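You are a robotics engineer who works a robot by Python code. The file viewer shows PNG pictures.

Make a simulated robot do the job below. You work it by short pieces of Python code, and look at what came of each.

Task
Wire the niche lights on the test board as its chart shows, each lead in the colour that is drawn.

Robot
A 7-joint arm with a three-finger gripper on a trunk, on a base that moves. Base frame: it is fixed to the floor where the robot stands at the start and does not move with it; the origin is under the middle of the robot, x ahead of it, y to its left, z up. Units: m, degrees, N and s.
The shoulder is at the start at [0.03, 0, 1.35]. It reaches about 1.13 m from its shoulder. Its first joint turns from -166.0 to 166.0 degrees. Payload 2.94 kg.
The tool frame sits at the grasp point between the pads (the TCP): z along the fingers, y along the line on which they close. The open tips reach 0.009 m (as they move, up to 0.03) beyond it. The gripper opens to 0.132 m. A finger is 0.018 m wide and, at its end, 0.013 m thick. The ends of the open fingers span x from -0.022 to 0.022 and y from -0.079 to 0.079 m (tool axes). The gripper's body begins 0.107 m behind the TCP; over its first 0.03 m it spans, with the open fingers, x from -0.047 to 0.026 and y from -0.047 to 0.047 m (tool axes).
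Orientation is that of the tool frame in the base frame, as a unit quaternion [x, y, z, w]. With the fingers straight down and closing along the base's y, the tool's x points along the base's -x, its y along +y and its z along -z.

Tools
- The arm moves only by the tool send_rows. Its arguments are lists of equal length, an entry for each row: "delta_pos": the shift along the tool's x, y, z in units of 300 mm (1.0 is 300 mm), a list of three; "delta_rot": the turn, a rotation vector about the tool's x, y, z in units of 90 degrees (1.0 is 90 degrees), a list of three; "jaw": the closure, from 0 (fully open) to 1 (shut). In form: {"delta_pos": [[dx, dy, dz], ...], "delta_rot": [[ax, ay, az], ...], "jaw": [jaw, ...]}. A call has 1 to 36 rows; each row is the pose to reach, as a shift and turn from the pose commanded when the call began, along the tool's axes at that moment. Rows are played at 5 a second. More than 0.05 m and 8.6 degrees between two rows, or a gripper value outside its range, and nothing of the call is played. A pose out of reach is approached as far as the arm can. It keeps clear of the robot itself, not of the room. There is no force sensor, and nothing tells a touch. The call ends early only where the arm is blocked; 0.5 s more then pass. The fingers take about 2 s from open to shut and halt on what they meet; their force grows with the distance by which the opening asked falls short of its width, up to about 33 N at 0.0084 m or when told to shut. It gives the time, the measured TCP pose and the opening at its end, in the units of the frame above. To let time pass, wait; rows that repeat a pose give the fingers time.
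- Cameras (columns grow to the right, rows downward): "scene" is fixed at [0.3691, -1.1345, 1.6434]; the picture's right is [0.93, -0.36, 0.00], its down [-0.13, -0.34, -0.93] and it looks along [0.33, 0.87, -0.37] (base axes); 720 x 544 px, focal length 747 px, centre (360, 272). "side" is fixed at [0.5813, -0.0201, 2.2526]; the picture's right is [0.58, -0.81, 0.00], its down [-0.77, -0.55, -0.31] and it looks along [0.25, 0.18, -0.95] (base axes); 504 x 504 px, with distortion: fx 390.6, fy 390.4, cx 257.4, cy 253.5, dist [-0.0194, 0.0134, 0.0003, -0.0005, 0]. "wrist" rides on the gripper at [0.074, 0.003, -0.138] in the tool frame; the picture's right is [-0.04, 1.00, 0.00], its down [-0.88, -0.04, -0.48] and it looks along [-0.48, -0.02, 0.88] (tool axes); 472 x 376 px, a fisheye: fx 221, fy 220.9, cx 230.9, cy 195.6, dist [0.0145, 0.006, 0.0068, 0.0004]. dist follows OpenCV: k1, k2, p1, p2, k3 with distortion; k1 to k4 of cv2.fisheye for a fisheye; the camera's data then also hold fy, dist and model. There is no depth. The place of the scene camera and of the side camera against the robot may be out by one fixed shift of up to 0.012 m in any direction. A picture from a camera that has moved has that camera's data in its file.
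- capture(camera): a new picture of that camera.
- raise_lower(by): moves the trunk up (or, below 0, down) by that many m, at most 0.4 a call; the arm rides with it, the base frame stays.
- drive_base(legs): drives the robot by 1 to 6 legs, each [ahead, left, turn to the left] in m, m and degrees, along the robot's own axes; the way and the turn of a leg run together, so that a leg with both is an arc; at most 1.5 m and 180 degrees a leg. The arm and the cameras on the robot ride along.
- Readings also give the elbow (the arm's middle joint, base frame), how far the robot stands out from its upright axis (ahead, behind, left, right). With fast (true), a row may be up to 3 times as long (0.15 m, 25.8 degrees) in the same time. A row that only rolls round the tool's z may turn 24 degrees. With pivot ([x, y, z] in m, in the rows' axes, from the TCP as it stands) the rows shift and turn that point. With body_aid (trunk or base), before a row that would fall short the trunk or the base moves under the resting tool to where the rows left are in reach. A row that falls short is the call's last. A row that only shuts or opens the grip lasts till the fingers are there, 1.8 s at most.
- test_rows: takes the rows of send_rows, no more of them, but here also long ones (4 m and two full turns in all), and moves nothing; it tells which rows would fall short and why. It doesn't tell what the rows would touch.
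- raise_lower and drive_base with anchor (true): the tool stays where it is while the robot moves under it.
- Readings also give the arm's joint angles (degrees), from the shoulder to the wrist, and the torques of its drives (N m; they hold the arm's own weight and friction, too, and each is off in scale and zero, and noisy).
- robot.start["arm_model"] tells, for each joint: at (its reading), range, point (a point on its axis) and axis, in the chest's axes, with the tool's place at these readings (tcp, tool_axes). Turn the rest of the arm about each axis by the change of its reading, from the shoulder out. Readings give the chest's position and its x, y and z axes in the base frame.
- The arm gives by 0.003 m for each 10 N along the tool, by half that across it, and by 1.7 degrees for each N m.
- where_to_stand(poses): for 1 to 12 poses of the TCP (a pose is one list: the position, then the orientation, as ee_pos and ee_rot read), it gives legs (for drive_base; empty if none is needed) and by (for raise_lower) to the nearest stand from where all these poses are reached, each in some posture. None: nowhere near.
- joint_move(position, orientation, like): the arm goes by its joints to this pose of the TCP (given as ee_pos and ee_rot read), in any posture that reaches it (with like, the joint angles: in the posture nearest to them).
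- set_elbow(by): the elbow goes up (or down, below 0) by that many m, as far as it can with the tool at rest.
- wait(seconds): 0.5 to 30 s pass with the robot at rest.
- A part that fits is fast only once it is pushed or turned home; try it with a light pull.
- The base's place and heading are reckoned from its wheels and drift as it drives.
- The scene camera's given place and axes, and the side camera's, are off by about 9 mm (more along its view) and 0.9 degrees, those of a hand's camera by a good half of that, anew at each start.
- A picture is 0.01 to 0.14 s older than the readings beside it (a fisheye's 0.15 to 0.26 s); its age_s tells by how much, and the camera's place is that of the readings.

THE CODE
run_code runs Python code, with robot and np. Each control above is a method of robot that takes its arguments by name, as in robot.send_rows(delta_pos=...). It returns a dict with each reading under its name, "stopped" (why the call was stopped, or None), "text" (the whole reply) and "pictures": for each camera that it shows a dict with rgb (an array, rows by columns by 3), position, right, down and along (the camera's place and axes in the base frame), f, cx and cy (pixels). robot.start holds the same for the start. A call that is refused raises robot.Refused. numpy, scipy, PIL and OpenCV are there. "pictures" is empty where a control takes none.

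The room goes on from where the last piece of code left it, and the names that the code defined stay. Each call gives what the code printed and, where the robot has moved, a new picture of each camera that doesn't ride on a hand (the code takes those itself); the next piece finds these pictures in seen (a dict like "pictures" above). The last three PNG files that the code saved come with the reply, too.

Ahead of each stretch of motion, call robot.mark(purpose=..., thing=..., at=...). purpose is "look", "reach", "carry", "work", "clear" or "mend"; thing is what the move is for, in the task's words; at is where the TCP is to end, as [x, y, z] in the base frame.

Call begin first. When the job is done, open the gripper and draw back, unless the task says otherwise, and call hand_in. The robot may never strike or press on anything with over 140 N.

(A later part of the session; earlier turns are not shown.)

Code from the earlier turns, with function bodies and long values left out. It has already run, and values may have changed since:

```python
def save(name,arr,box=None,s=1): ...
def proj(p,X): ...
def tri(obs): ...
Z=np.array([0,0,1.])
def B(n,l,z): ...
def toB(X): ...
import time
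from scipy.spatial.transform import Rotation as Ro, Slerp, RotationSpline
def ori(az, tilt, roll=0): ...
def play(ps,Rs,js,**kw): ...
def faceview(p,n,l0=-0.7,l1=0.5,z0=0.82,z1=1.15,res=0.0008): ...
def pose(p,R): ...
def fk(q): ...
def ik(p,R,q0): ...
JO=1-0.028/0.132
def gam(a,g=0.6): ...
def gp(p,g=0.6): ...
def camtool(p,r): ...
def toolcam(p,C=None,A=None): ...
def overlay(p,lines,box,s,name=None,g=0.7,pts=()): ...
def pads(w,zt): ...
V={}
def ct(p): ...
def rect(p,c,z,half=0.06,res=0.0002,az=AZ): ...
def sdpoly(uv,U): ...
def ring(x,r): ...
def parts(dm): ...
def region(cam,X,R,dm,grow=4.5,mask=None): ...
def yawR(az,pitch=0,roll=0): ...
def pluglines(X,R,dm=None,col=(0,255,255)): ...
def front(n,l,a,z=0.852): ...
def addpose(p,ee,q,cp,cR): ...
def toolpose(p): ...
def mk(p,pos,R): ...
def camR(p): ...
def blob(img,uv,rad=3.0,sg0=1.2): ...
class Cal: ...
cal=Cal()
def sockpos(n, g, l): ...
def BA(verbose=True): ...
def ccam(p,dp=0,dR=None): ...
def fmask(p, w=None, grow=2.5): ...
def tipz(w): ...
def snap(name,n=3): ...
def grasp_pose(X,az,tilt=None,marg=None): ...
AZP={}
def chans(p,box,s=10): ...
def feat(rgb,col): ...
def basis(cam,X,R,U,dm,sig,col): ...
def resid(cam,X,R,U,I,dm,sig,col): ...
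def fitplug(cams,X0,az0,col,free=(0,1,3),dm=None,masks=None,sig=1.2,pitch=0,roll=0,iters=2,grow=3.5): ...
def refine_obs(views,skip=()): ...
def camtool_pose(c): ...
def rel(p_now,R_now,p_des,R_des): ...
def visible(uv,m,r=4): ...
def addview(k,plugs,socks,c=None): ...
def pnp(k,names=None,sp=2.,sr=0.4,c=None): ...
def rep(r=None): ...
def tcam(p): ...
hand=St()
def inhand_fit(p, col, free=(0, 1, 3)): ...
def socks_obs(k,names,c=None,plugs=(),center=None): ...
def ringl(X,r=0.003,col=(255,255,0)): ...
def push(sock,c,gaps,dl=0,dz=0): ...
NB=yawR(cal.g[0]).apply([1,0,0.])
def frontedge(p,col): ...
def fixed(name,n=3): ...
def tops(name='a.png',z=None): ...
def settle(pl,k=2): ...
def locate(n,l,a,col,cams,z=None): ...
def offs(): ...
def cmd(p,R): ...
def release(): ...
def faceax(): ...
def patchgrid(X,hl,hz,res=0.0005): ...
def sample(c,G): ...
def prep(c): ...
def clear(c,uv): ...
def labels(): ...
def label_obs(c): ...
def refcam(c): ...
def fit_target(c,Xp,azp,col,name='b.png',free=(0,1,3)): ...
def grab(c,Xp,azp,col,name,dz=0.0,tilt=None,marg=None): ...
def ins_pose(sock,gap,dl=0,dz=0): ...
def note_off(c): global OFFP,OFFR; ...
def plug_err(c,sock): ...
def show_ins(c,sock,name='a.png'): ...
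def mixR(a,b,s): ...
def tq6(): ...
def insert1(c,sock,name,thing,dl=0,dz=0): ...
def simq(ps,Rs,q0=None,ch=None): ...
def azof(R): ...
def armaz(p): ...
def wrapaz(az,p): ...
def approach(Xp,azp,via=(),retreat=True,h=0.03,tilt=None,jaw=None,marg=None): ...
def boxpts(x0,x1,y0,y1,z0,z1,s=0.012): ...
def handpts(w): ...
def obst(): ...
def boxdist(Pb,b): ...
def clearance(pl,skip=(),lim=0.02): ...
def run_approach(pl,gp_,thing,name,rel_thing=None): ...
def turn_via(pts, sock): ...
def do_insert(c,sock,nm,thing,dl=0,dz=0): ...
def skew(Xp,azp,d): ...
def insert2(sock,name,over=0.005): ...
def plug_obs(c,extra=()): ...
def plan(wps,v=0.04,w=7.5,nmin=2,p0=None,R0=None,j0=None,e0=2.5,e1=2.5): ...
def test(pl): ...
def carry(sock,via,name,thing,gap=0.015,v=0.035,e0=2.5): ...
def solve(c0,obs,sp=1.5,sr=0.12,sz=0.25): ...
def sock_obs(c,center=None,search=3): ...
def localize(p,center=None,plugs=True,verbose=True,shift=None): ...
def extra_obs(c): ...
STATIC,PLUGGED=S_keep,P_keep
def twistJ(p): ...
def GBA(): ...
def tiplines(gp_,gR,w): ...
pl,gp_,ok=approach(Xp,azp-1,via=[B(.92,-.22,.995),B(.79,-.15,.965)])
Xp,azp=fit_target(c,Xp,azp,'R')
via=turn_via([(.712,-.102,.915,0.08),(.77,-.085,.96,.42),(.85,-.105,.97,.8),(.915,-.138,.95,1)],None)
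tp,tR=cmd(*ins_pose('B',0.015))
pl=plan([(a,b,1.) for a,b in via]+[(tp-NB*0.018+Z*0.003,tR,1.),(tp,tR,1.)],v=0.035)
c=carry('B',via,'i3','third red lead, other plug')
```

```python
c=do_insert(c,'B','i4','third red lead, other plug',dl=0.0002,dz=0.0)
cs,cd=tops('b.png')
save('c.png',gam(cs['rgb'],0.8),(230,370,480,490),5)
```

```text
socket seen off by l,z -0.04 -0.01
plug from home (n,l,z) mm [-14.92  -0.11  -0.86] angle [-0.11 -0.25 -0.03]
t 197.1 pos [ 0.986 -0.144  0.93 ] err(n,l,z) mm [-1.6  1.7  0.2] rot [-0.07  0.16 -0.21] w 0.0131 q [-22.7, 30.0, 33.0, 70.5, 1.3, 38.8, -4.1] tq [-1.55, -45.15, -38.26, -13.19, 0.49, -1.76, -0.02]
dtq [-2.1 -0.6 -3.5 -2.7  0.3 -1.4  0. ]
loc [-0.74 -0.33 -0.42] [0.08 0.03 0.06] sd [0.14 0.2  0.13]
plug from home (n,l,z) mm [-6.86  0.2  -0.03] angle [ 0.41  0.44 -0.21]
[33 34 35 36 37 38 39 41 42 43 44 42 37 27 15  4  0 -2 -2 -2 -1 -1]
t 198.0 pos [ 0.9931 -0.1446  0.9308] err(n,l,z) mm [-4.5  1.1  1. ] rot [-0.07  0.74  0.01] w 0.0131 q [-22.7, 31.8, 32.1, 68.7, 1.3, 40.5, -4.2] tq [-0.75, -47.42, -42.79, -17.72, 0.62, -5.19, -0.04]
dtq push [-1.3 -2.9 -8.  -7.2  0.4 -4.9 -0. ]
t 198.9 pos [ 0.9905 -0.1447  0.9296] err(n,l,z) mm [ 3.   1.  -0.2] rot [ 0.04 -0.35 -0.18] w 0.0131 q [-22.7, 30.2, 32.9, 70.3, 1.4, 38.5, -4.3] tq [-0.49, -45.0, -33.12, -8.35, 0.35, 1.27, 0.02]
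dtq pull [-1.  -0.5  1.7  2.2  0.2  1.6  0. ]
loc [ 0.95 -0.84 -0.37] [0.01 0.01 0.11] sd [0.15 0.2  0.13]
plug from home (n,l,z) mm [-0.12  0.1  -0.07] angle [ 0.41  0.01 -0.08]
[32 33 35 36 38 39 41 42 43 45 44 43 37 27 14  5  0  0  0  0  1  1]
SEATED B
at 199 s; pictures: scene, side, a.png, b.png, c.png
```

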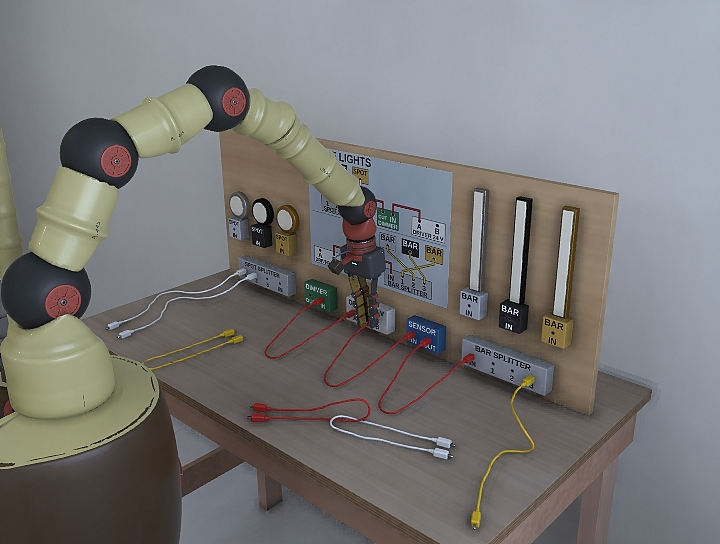

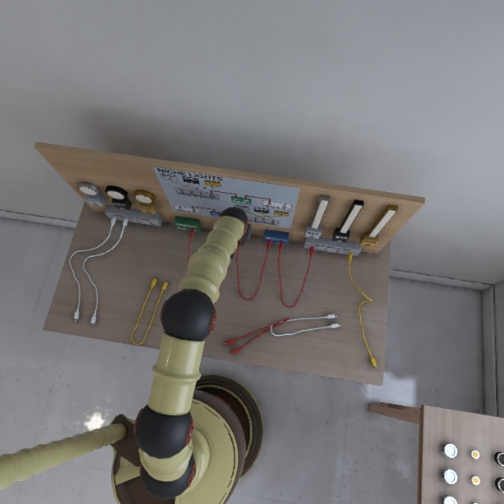

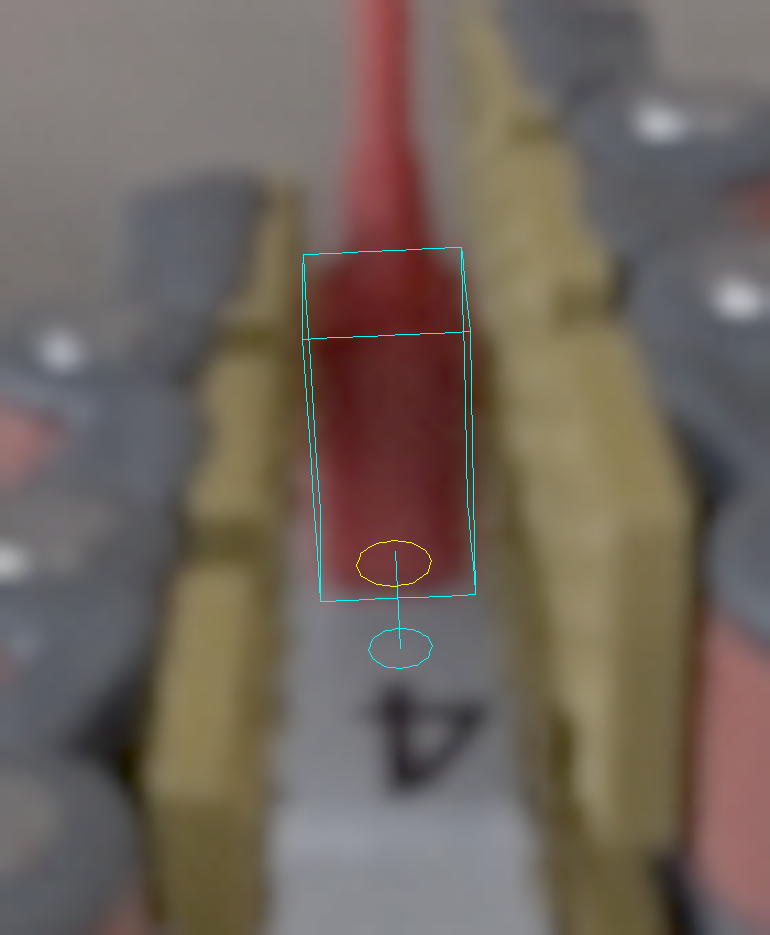

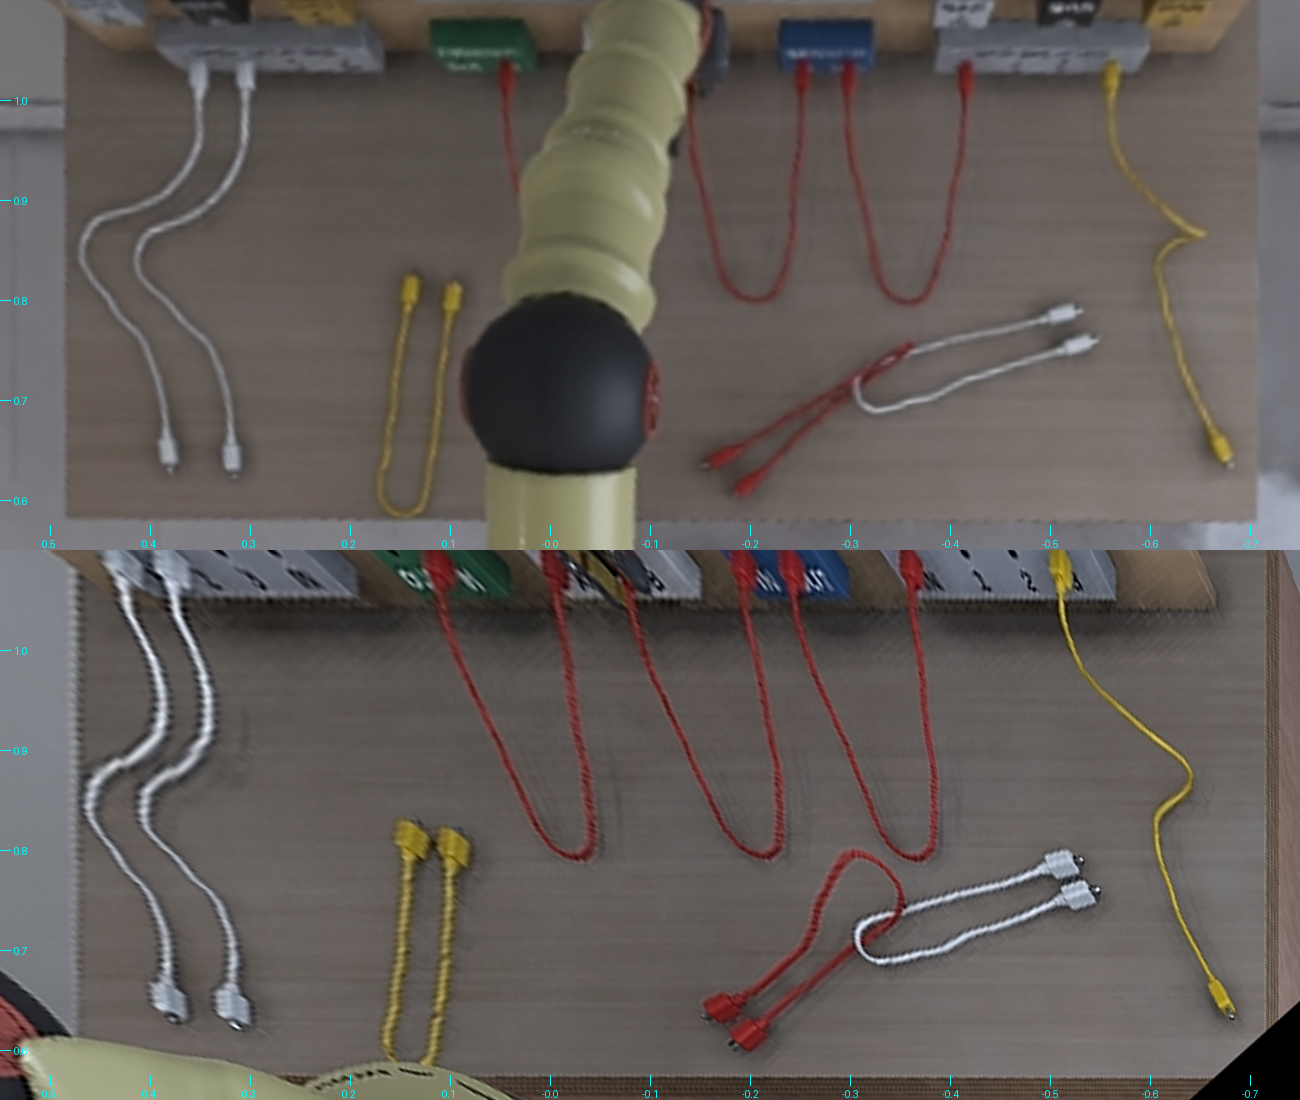

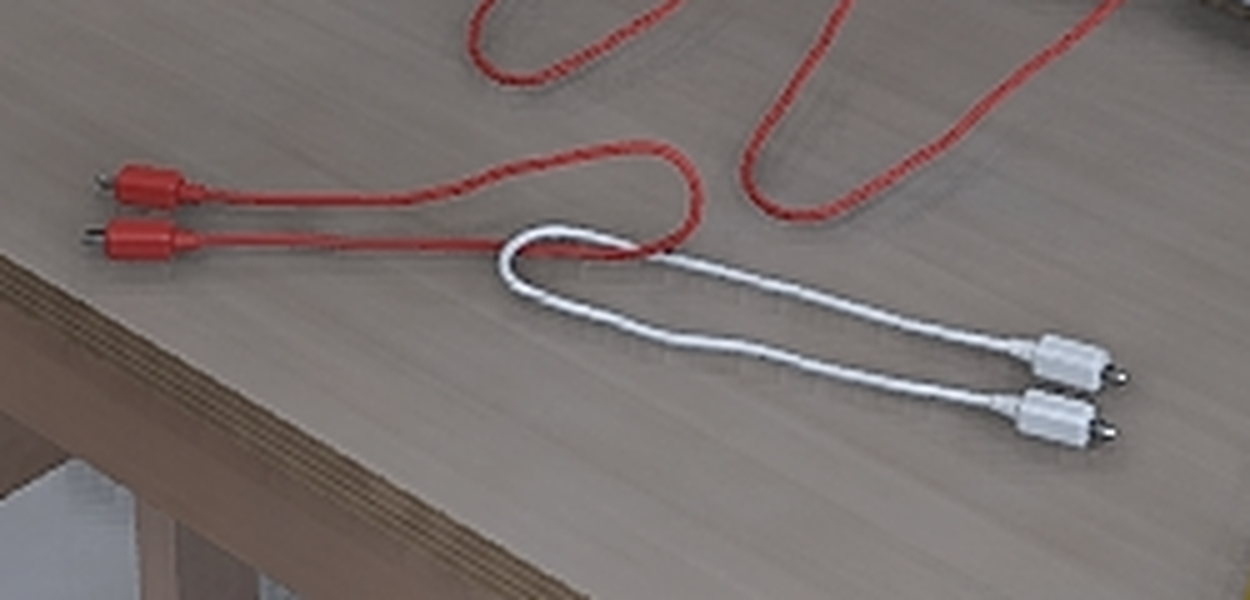

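```python
Xk,azk=locate(.788,-.513,-77,'W',[cs,cd])
Xp,azp=locate(.757,-.529,-77,'W',[cs,cd])
print('neighbour in plug frame',yawR(azp).inv().apply(Xk-Xp)*1000,azk-azp, JO,(1-JO)*.132)
u,v=proj(cs,Xp).astype(int);overlay(cs,pluglines(Xp,yawR(azp))+pluglines(Xk,yawR(azk)),(u-50,v-30,u+20,v+20),12,'a.png')
```

```text
plug [ 0.786  -0.5118  0.8535] -76.2 23.59
plug [ 0.7557 -0.528   0.8535] -72.6 23.9
neighbour in plug frame [-6.3453 33.0433  0.    ] -3.5800980753903957 0.7878787878787878 0.028000000000000004
at 199 s; pictures: a.png
```

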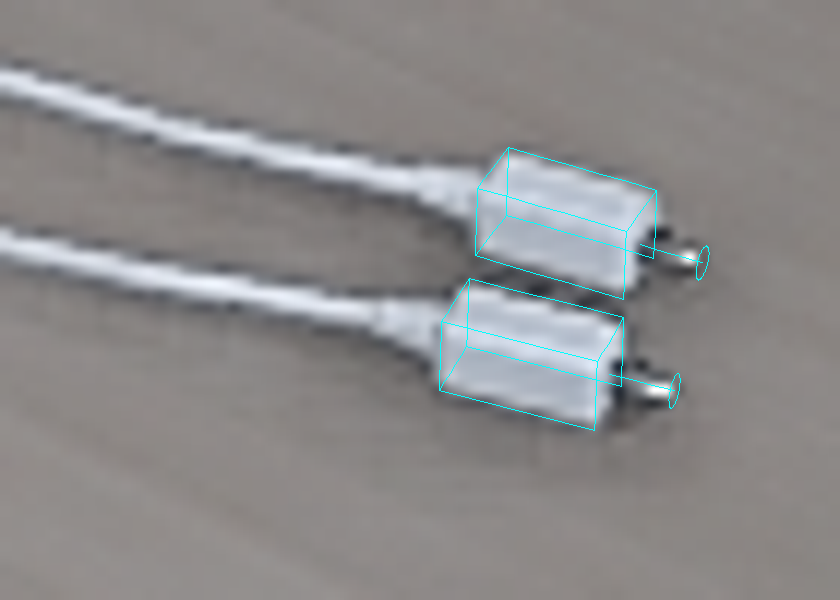

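```python
def landmark(name,X,az):
    cal.P[name]=X-yawR(az).apply([0.012,0,0]);AZP[name]=az;STATIC.add(name)
print([round(tipz(w),4) for w in(.011,.013,.02,.028,.04)])
landmark('W3k',Xk,azk)
landmark('Y1f',*locate(.652,-.670,-155,'Y',[cs,cd]))
landmark('R3a',*locate(.643,-.168,120,'R',[cs,cd]))
landmark('R3b',*locate(.615,-.195,130,'R',[cs,cd]))
J21=1-0.021/0.132
OFFP=B(.0003,-.0015,0.0);OFFR=Ro.from_rotvec(B(.2,0,0),degrees=True)
pl,gp_,ok=approach(Xp,azp-1,via=[B(.93,-.22,.99),B(.82,-.41,.965)],jaw=J21,marg=.002)
clearance(pl,skip=('table','plug B'))
```

```text
[np.float64(0.0282), np.float64(0.0285), np.float64(0.0292), np.float64(0.0297), np.float64(0.03)]
plug [ 0.6521 -0.6713  0.8535] -152.8 7.09
plug [ 0.6429 -0.1712  0.8535] 116.8 7.12
plug [ 0.6154 -0.1976  0.8535] 129.6 7.48
16 every row is in reach
q end [[13.8 21.5 39.8 81.2 -8.2 31.4 40.3  0. ]
 [13.8 24.3 40.8 79.8 -9.1 29.  41.2  0. ]]
clearance {'DRV': (0.0098, 0)}
at 199 s; pictures: scene, side
```

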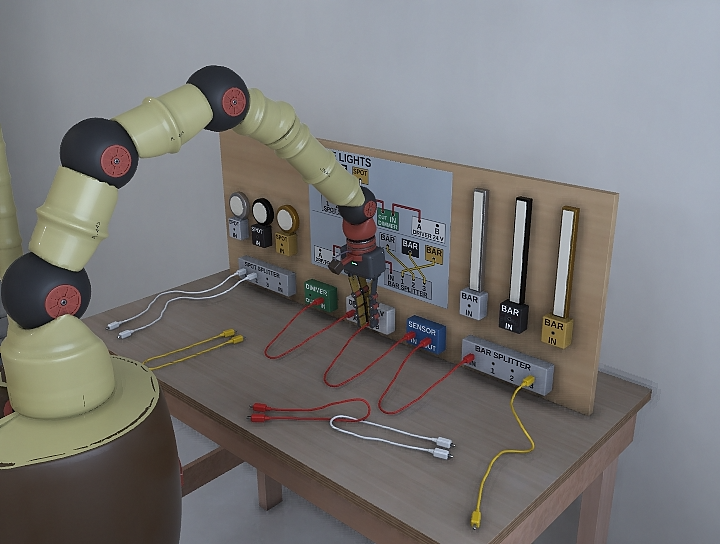

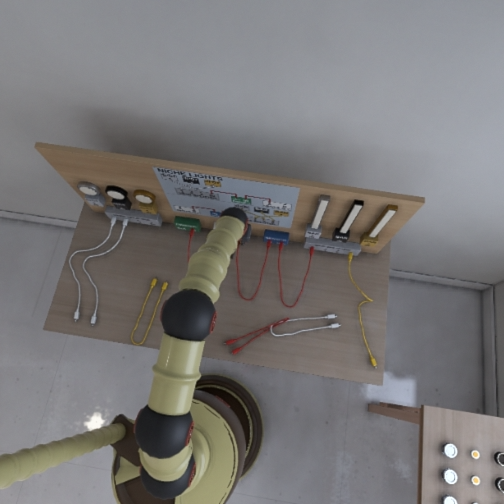

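```python
c=run_approach(pl,gp_,'third white lead','j1',rel_thing='third red lead')
Xp,azp=fit_target(c,Xp,azp,'W')
```

```text
t 204.6 pos [ 0.7506 -0.5085  0.9119] err(n,l,z) mm [0.  1.8 1.4] rot [ 0.11 -0.01  0.3 ] w 0.021 q [13.2, 20.6, 39.4, 82.3, -8.0, 31.3, 40.4] tq [0.24, -38.68, -33.0, -9.51, -0.13, -0.28, 0.01]
loc [-0.63  0.3  -0.44] [ 0.02 -0.   -0.06] sd [0.43 0.62 0.34]
BS1(0.1,0.1) BS2(0.1,0.0) BS1_b(-0.3,-0.0) BS2_t(-0.0,-0.1) BS2_b(-0.1,-0.1) BS3_t(0.0,-0.0) Y1f(-0.0,0.0)
off (array([ 0.8124, -1.0745, -0.7534]), array([-0.1304, -0.0264, -0.2125]))
target moved [-0.3  0.4  0. ] 0.2 fit 12.14 [0. 0.]
at 205 s; pictures: scene, side, a.png, b.png
```

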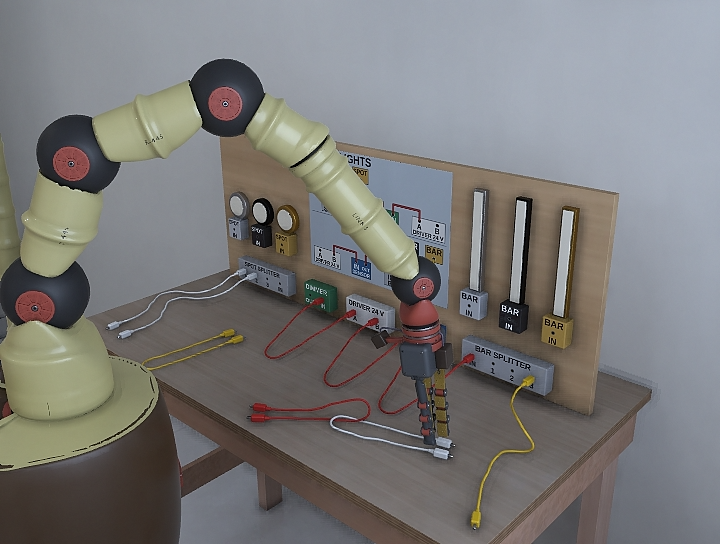

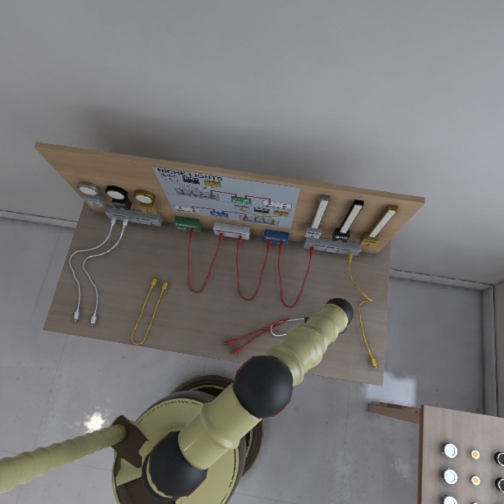

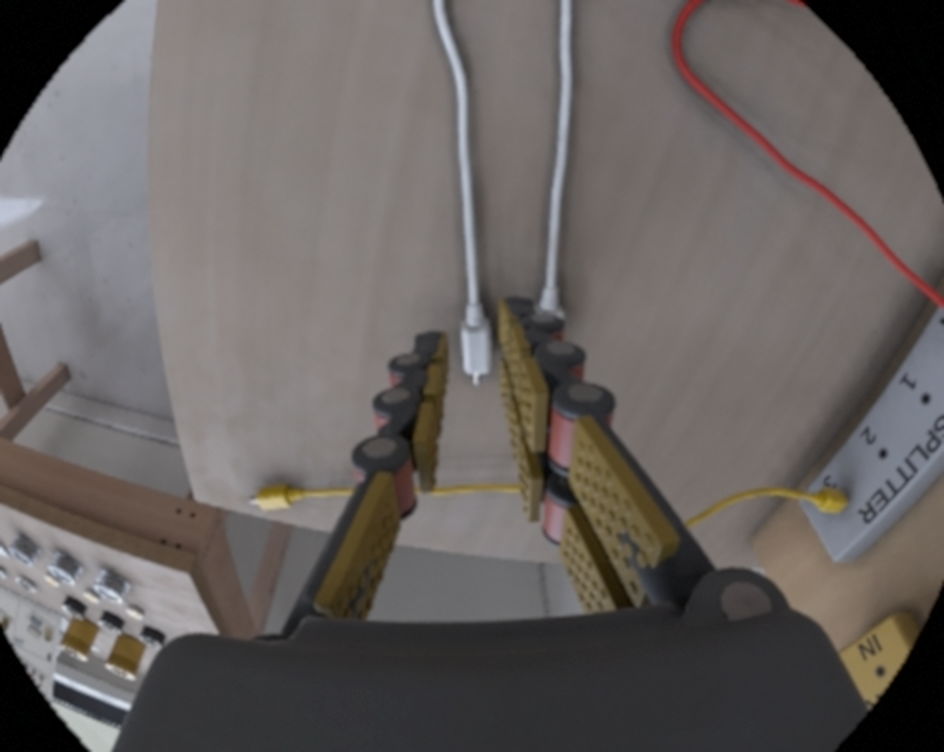

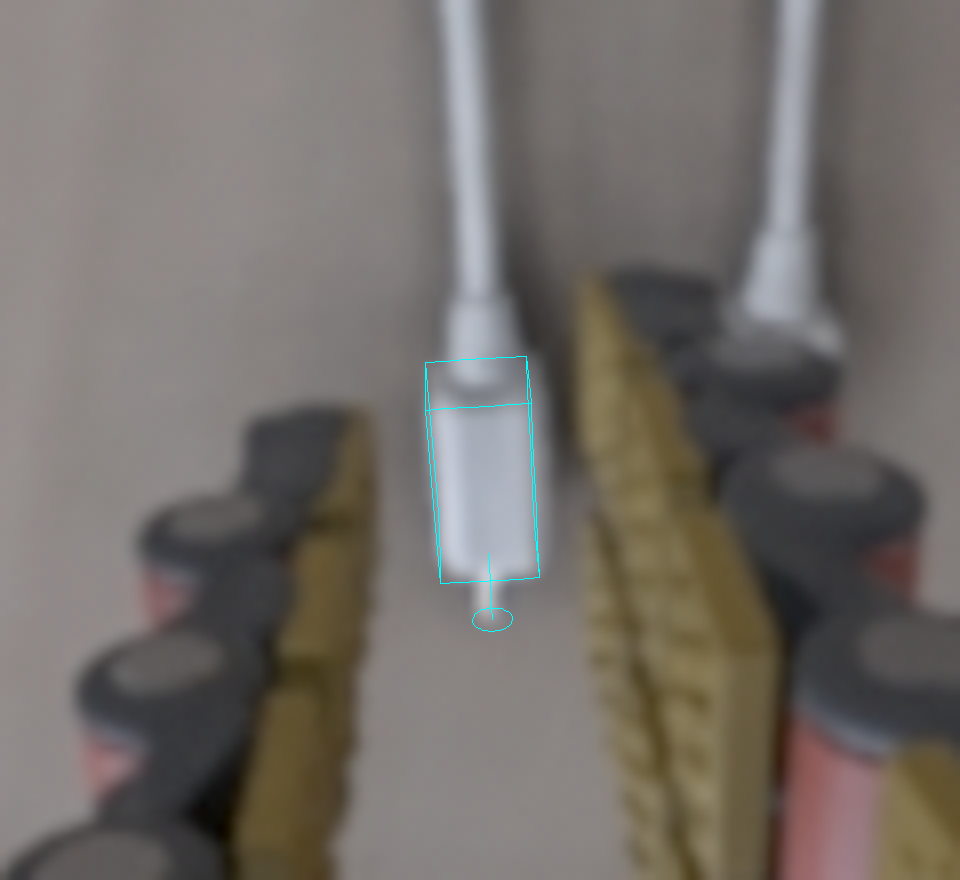

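```python
STATIC.discard('W3k')
c=grab(c,*skew(Xp,azp,-1),'W','j2',dz=-0.0005,marg=0.0025)
save('b.png',gam(V['j2']['rgb'],0.8),None,2)
```

```text
t 206.6 pos [ 0.7519 -0.5116  0.8812] err(n,l,z) mm [0.4 1.6 1.7] rot [-0.15 -0.18  0.26] w 0.0132 q [13.1, 23.2, 40.6, 81.0, -9.5, 28.3, 42.1] tq [1.04, -36.84, -29.73, -7.38, -0.39, 0.28, 0.03]
loc [ 0.24  1.52 -0.65] [0.01 0.   0.04] sd [0.48 0.69 0.34]
BS2(0.1,0.0) BS2_b(-0.2,-0.1) BS3_t(-0.0,-0.0) Y1f(-0.0,0.1)
at grasp [ 1.44  1.48 -0.04]
in hand [-25.0574  -1.866   30.6665] yaw [ 179.9053   -8.304  -179.9548]
[147 149 150 150 151 152 153 154 154 155 156 158 160 159 151 137 124 121 119 112 102  94]
at 207 s; pictures: scene, side, a.png, b.png
```

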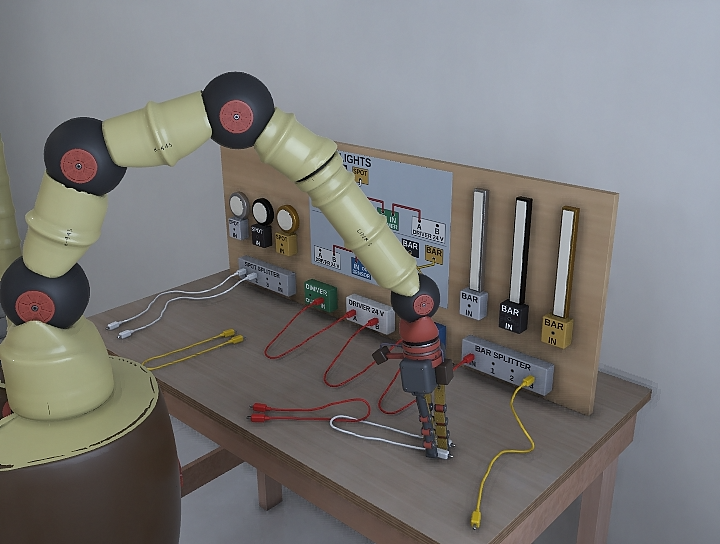

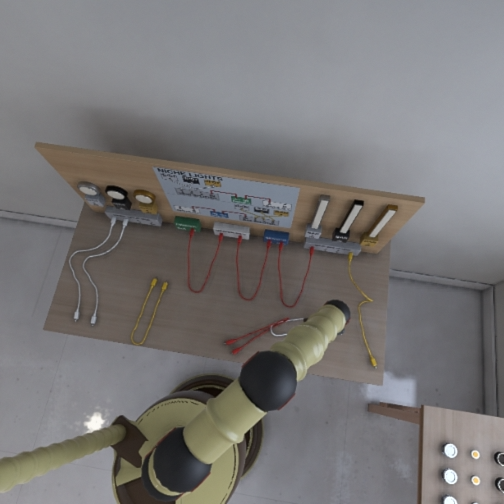

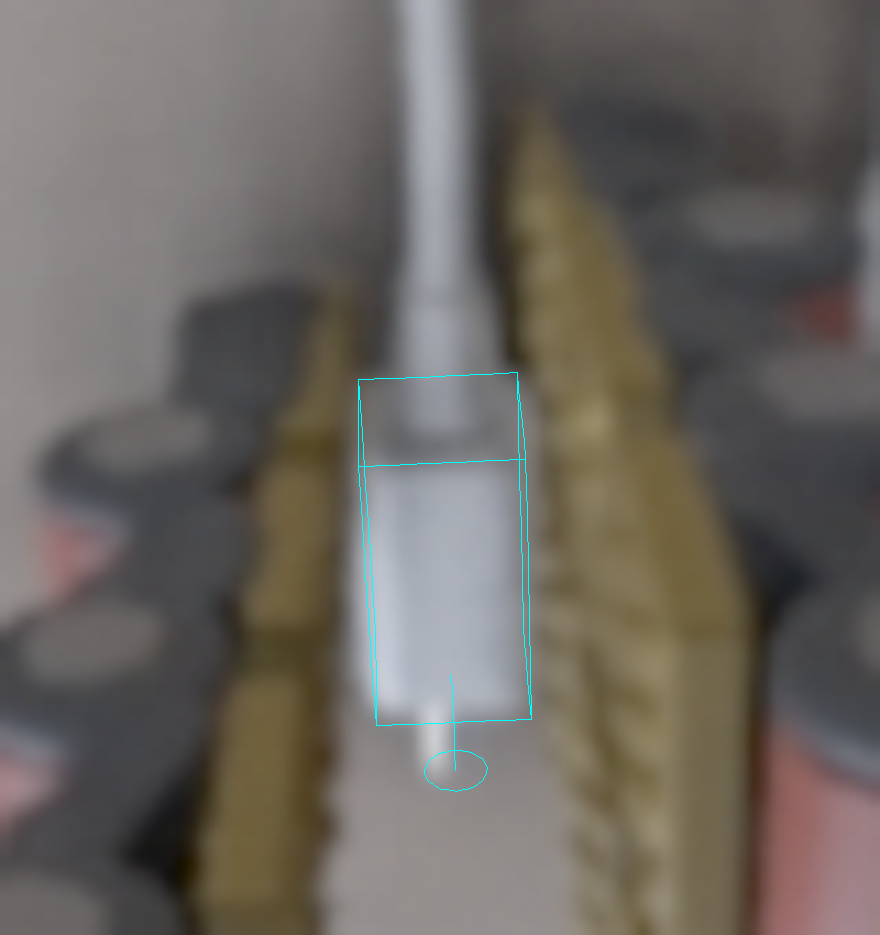

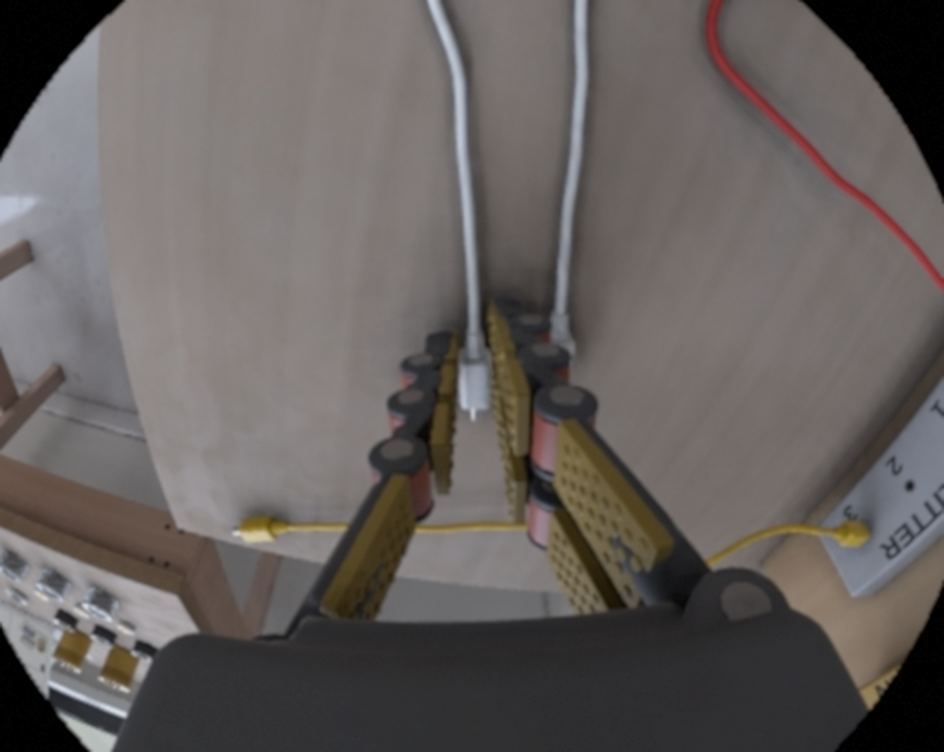

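```python
hand.X[0]=-0.0246
STATIC-= {'R3a','R3b'}
via=turn_via([(.75,-.50,.93,0.03),(.73,-.41,1.04,.25),(.73,-.31,1.15,.55),(.755,-.245,1.27,.85),(.765,-.21,1.385,1)],None)
pl=settle(plan([(a,b,1.) for a,b in via],v=0.032),1)
if test(pl):
    robot.mark(purpose='carry',thing='third white lead',at=ins_pose('SS3',0)[0].tolist())
    play(*pl);rep();time.sleep(2.0)
    cs,cd=tops('b.png');save('a.png',gam(cs['rgb'],0.8),(200,130,480,490),3)
```

```text
20 every row is in reach
t 211.3 pos [ 0.7632 -0.2082  1.3833] err(n,l,z) mm [-2.7  2.9 -0.9] rot [-0.32 -0.11 -0.1 ] w 0.0132 q [-13.1, -9.6, 16.2, 86.9, 1.4, 78.4, -12.9] tq [0.91, -20.86, -26.42, -13.39, 0.16, -0.31, -0.05]
at 213 s; pictures: scene, side, b.png, a.png
```

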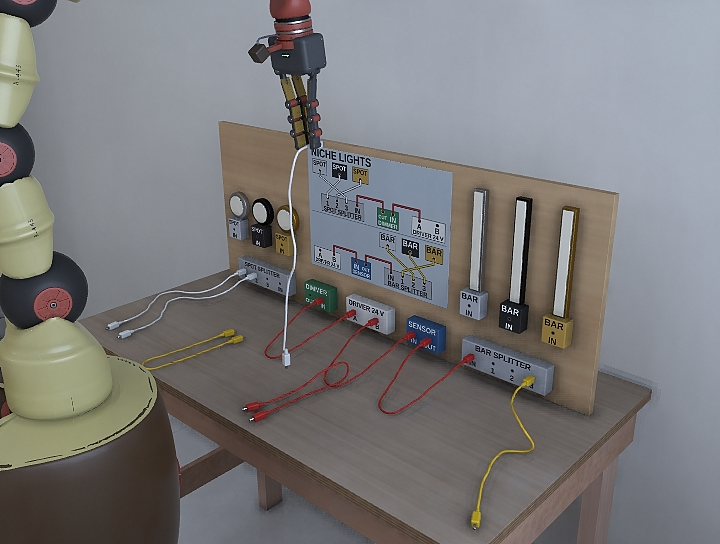

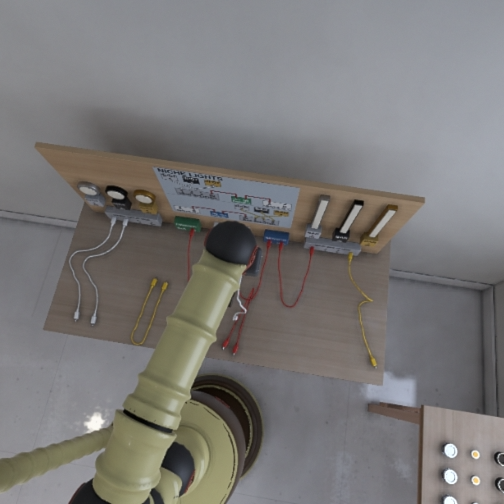

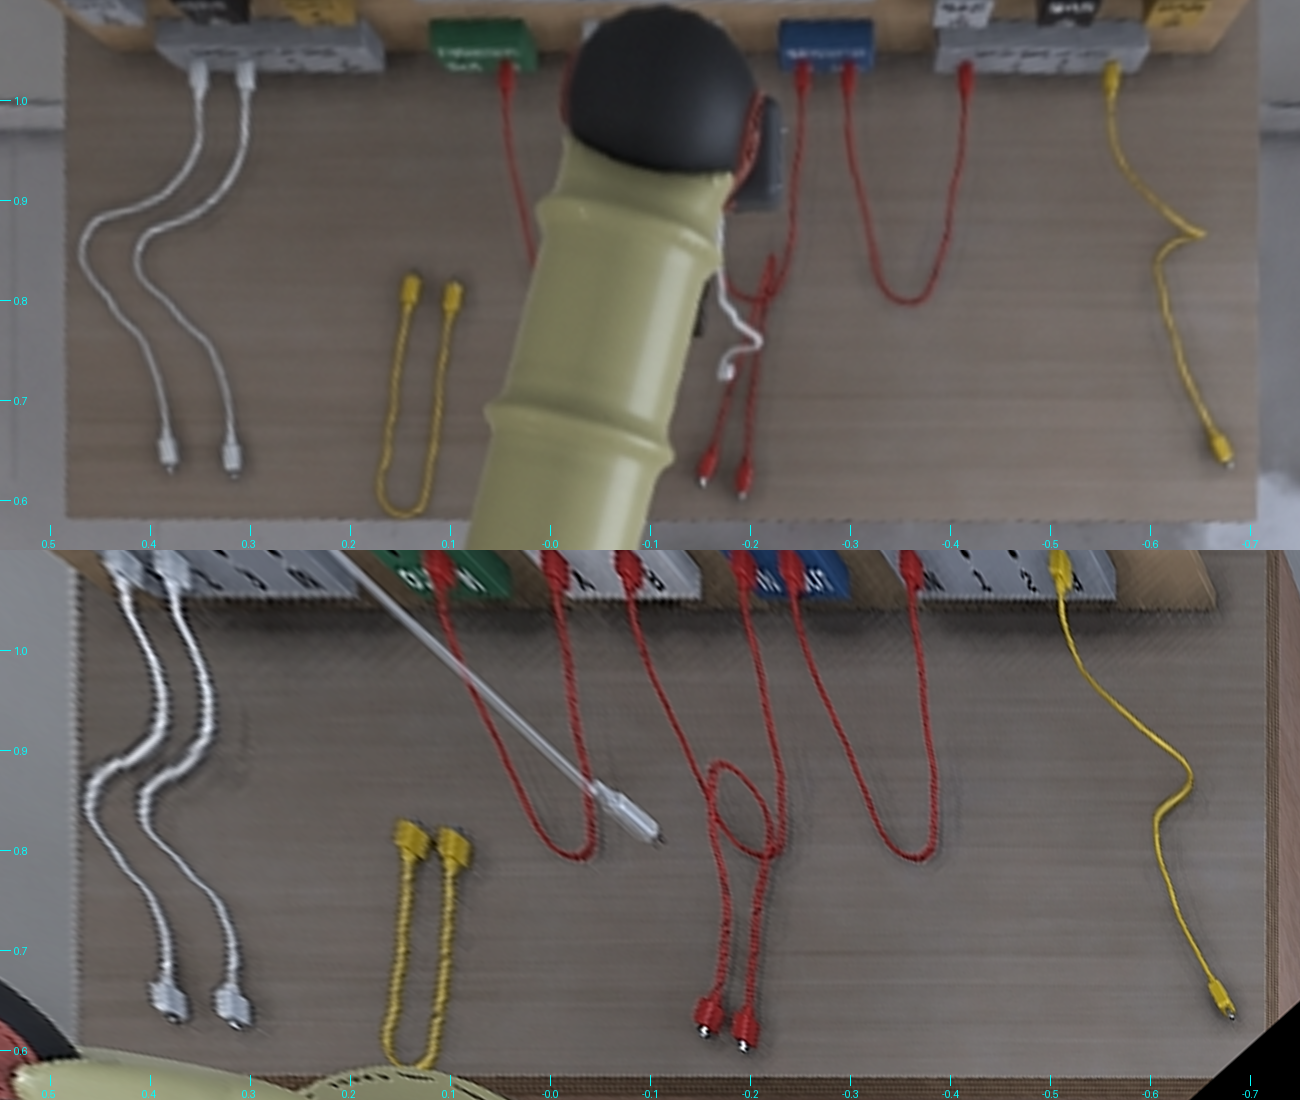

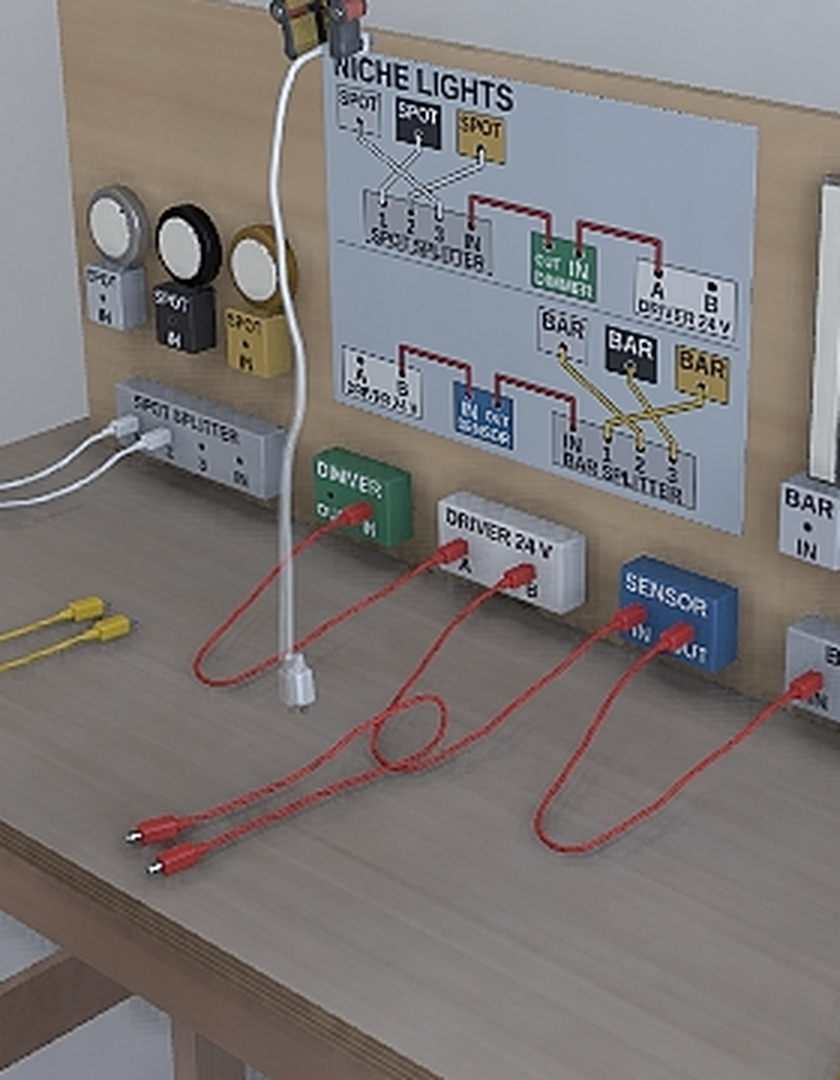

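```python
via=turn_via([(.735,0.02,1.385,1),(.685,.25,1.37,1)],None)
pl=plan([(a,b,1.) for a,b in via],v=0.04,e0=6.5,e1=6.5)
if test(pl):
    play(*pl);rep();time.sleep(3.2)
    cs,cd=tops('b.png');save('a.png',gam(cs['rgb'],0.8),(60,100,300,400),3)
    p=snap('j3',3);save('c.png',gam(p['rgb'],0.8),None,2)
```

```text
17 every row is in reach
t 220.3 pos [0.6844 0.25   1.3667] err(n,l,z) mm [-1.4  1.1 -2.5] rot [0.04 0.04 0.26] w 0.0132 q [-71.2, -2.5, 16.0, 81.1, -5.8, 79.6, 45.8] tq [0.48, -25.1, -28.61, -13.32, -0.14, -0.26, 0.01]
at 224 s; pictures: scene, side, b.png, a.png, c.png
```

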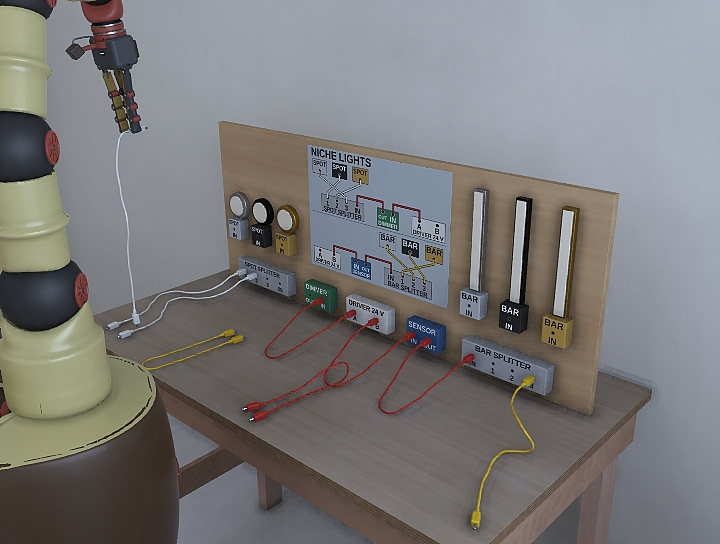

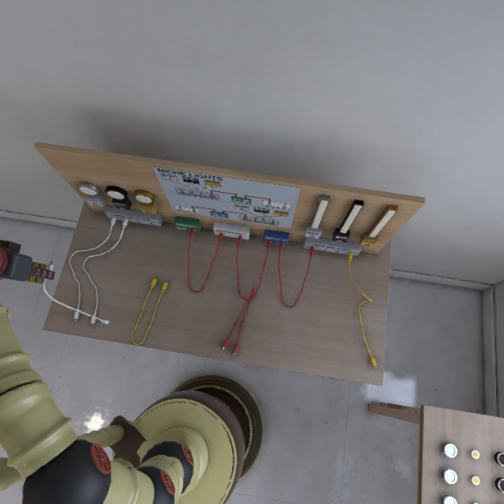

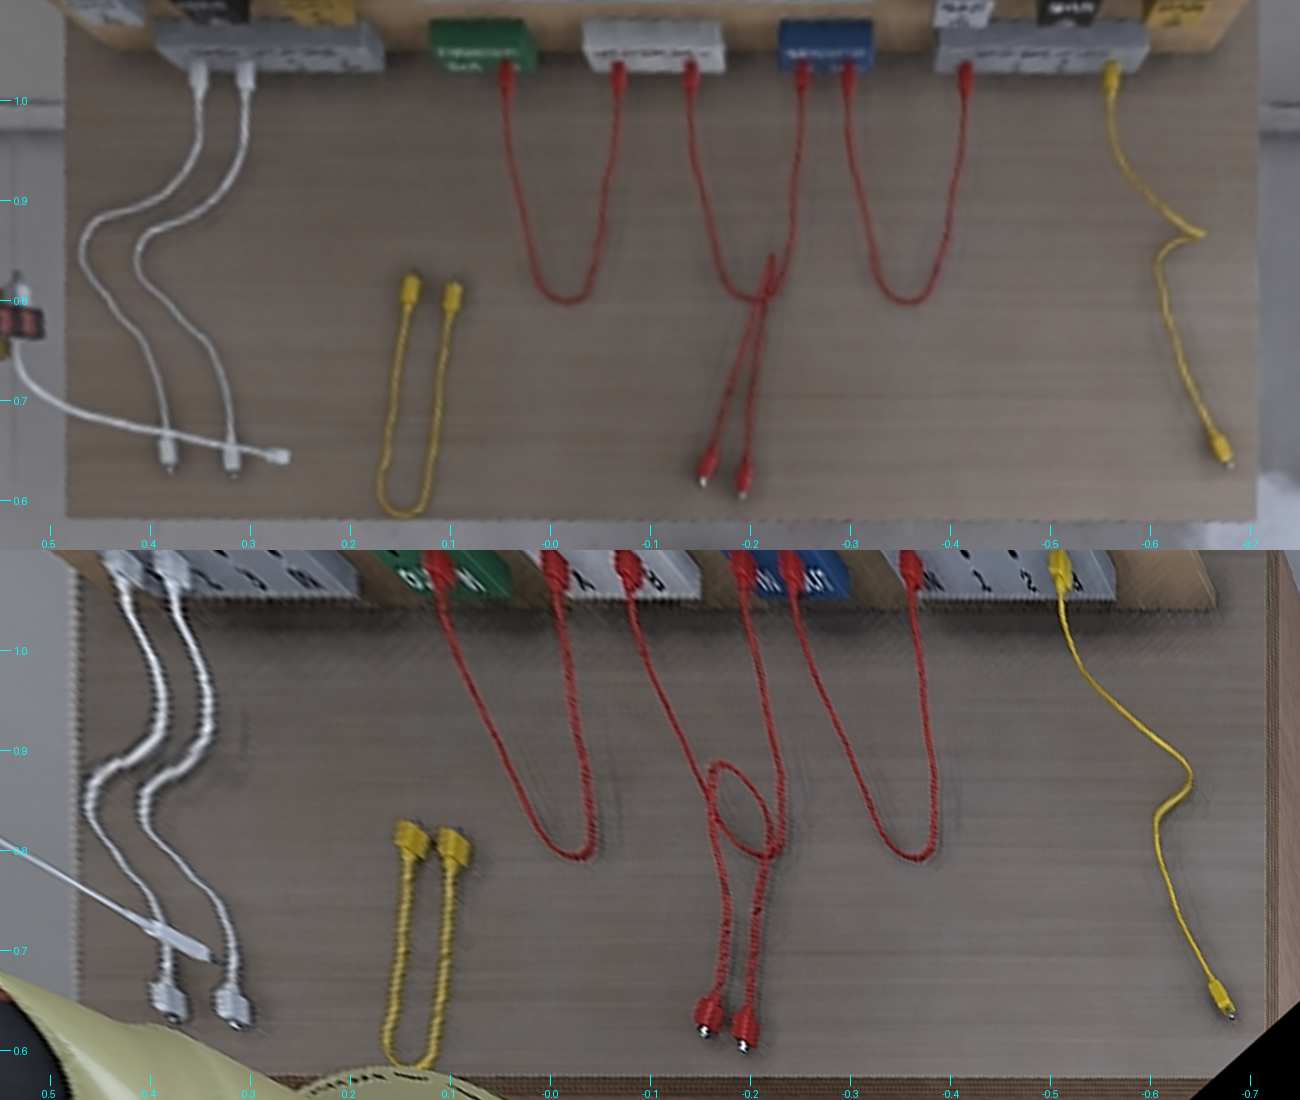

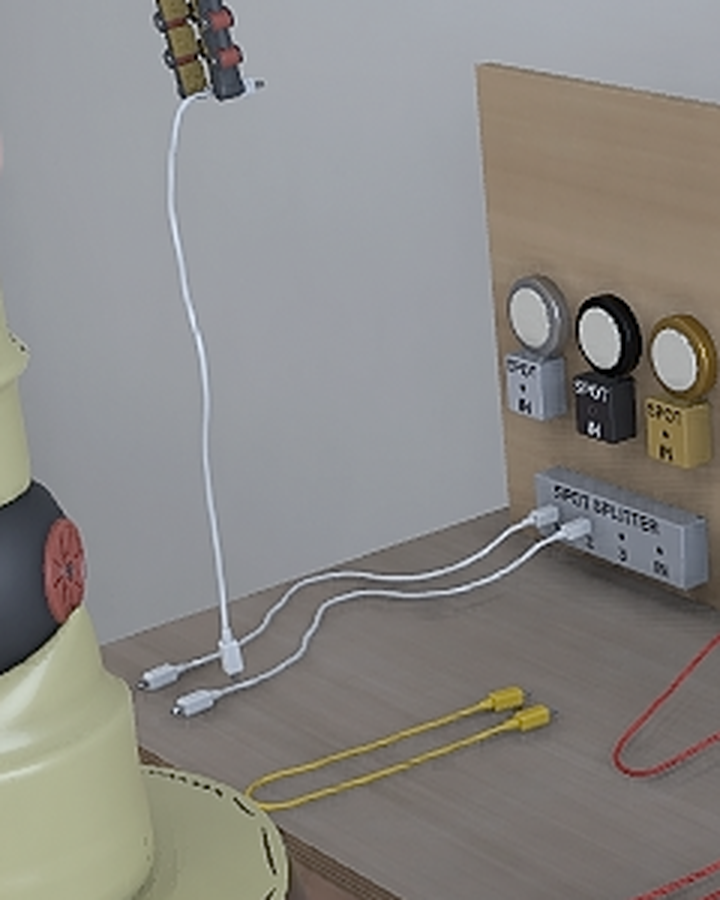

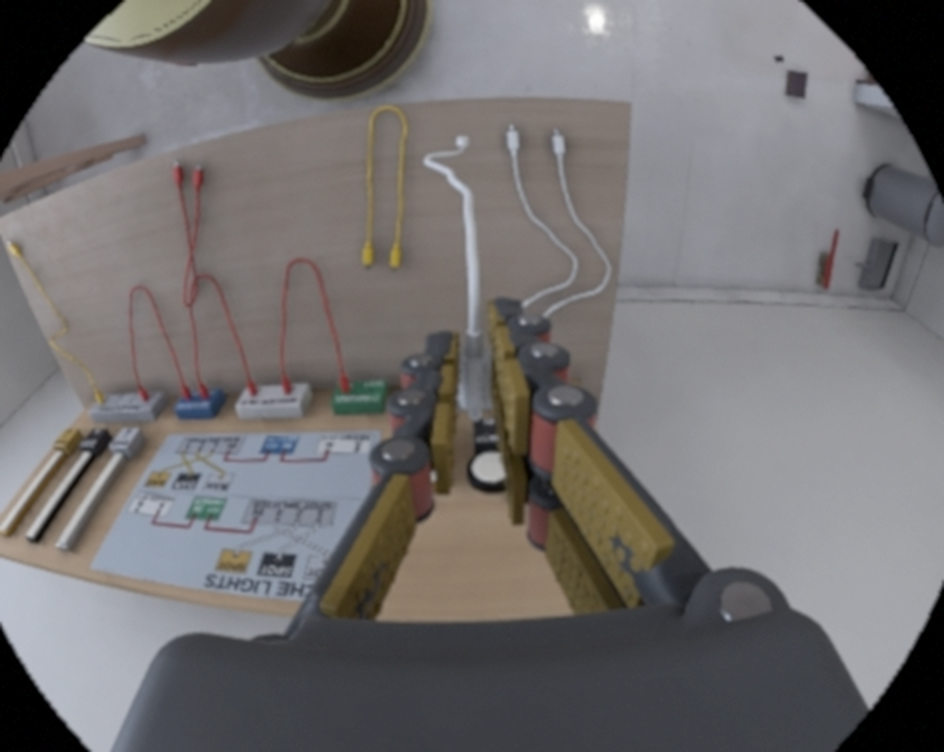

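```python
X,e=tri([(cs,60+232/3,100+660/3),(cd,105.5,322.5)]);print(toB(X),e)
hand.R=ori(0,8.5).inv()
OFFP=B(-.001,-.001,.0016);OFFR=Ro.from_rotvec(B(.2,.2,-.2),degrees=True)
via=turn_via([(.69,.25,1.33,1),(.775,.265,1.262,1),(.868,.298,1.15,1),(.928,.272,1.02,1)],None)
tp,tR=cmd(*ins_pose('SS3',0.015))
pl=plan([(a,b,1.) for a,b in via]+[(tp-NB*0.018+Z*0.003,tR,1.),(tp,tR,1.)],v=0.035)
clearance(pl,skip=('table',))
hp,hR=cmd(*ins_pose('SS3',0));clearance(([hp],[hR],[1.]),skip=('table',))
```

```text
[0.637  0.2464 0.9135] [0.0033, 0.0033]
clearance {'plug SS2': (0.0169, 18), 'SS': (0.018, 18), 'spB': (0.0165, 18)}
clearance {'SS': (0.003, 0), 'spB': (0.01, 0), 'spBlamp': (0.0061, 0), 'spG': (0.0142, 0), 'spGlamp': (0.0152, 0), 'plug SS2': (0.0151, 0)}
at 224 s; pictures: none, as the robot has not moved
```

```python
via=turn_via([(.695,.251,1.322,1),(.782,.265,1.255,1),(.87,.298,1.148,1),(.928,.272,1.02,1)],None)
c=carry('SS3',via,'j4','third white lead')
```

```text
20 every row is in reach
t 228.9 pos [0.9756 0.2383 0.9288] err(n,l,z) mm [-0.6 -0.7 -1.1] rot [-0.3  -0.27  0.13] w 0.0132 q [-54.4, 41.3, 25.7, 59.8, -5.8, 45.5, 32.1] tq [0.73, -49.33, -37.13, -11.72, 0.0, -0.19, -0.01]
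loc [ 0.53  0.72 -0.37] [ 0.   -0.    0.08] sd [0.31 0.28 0.39]
SS3(0.0,0.0) DIMOUT(-1.7,-0.1) DIMOUT_t(0.1,-0.0) DIMIN_t(0.1,-0.0)
off (array([ 0.0864, -0.9625,  1.4949]), array([ 0.2983,  0.257 , -0.1975]))
plug from home (n,l,z) mm [-16.06  -0.09   0.13] angle [-0.1  -0.06 -0.  ]
[63 64 66 69 72 75 77 80 83 84 87 87 88 83 72 60 57 59 61 64 69 72]
at 229 s; pictures: scene, side, a.png, b.png
```

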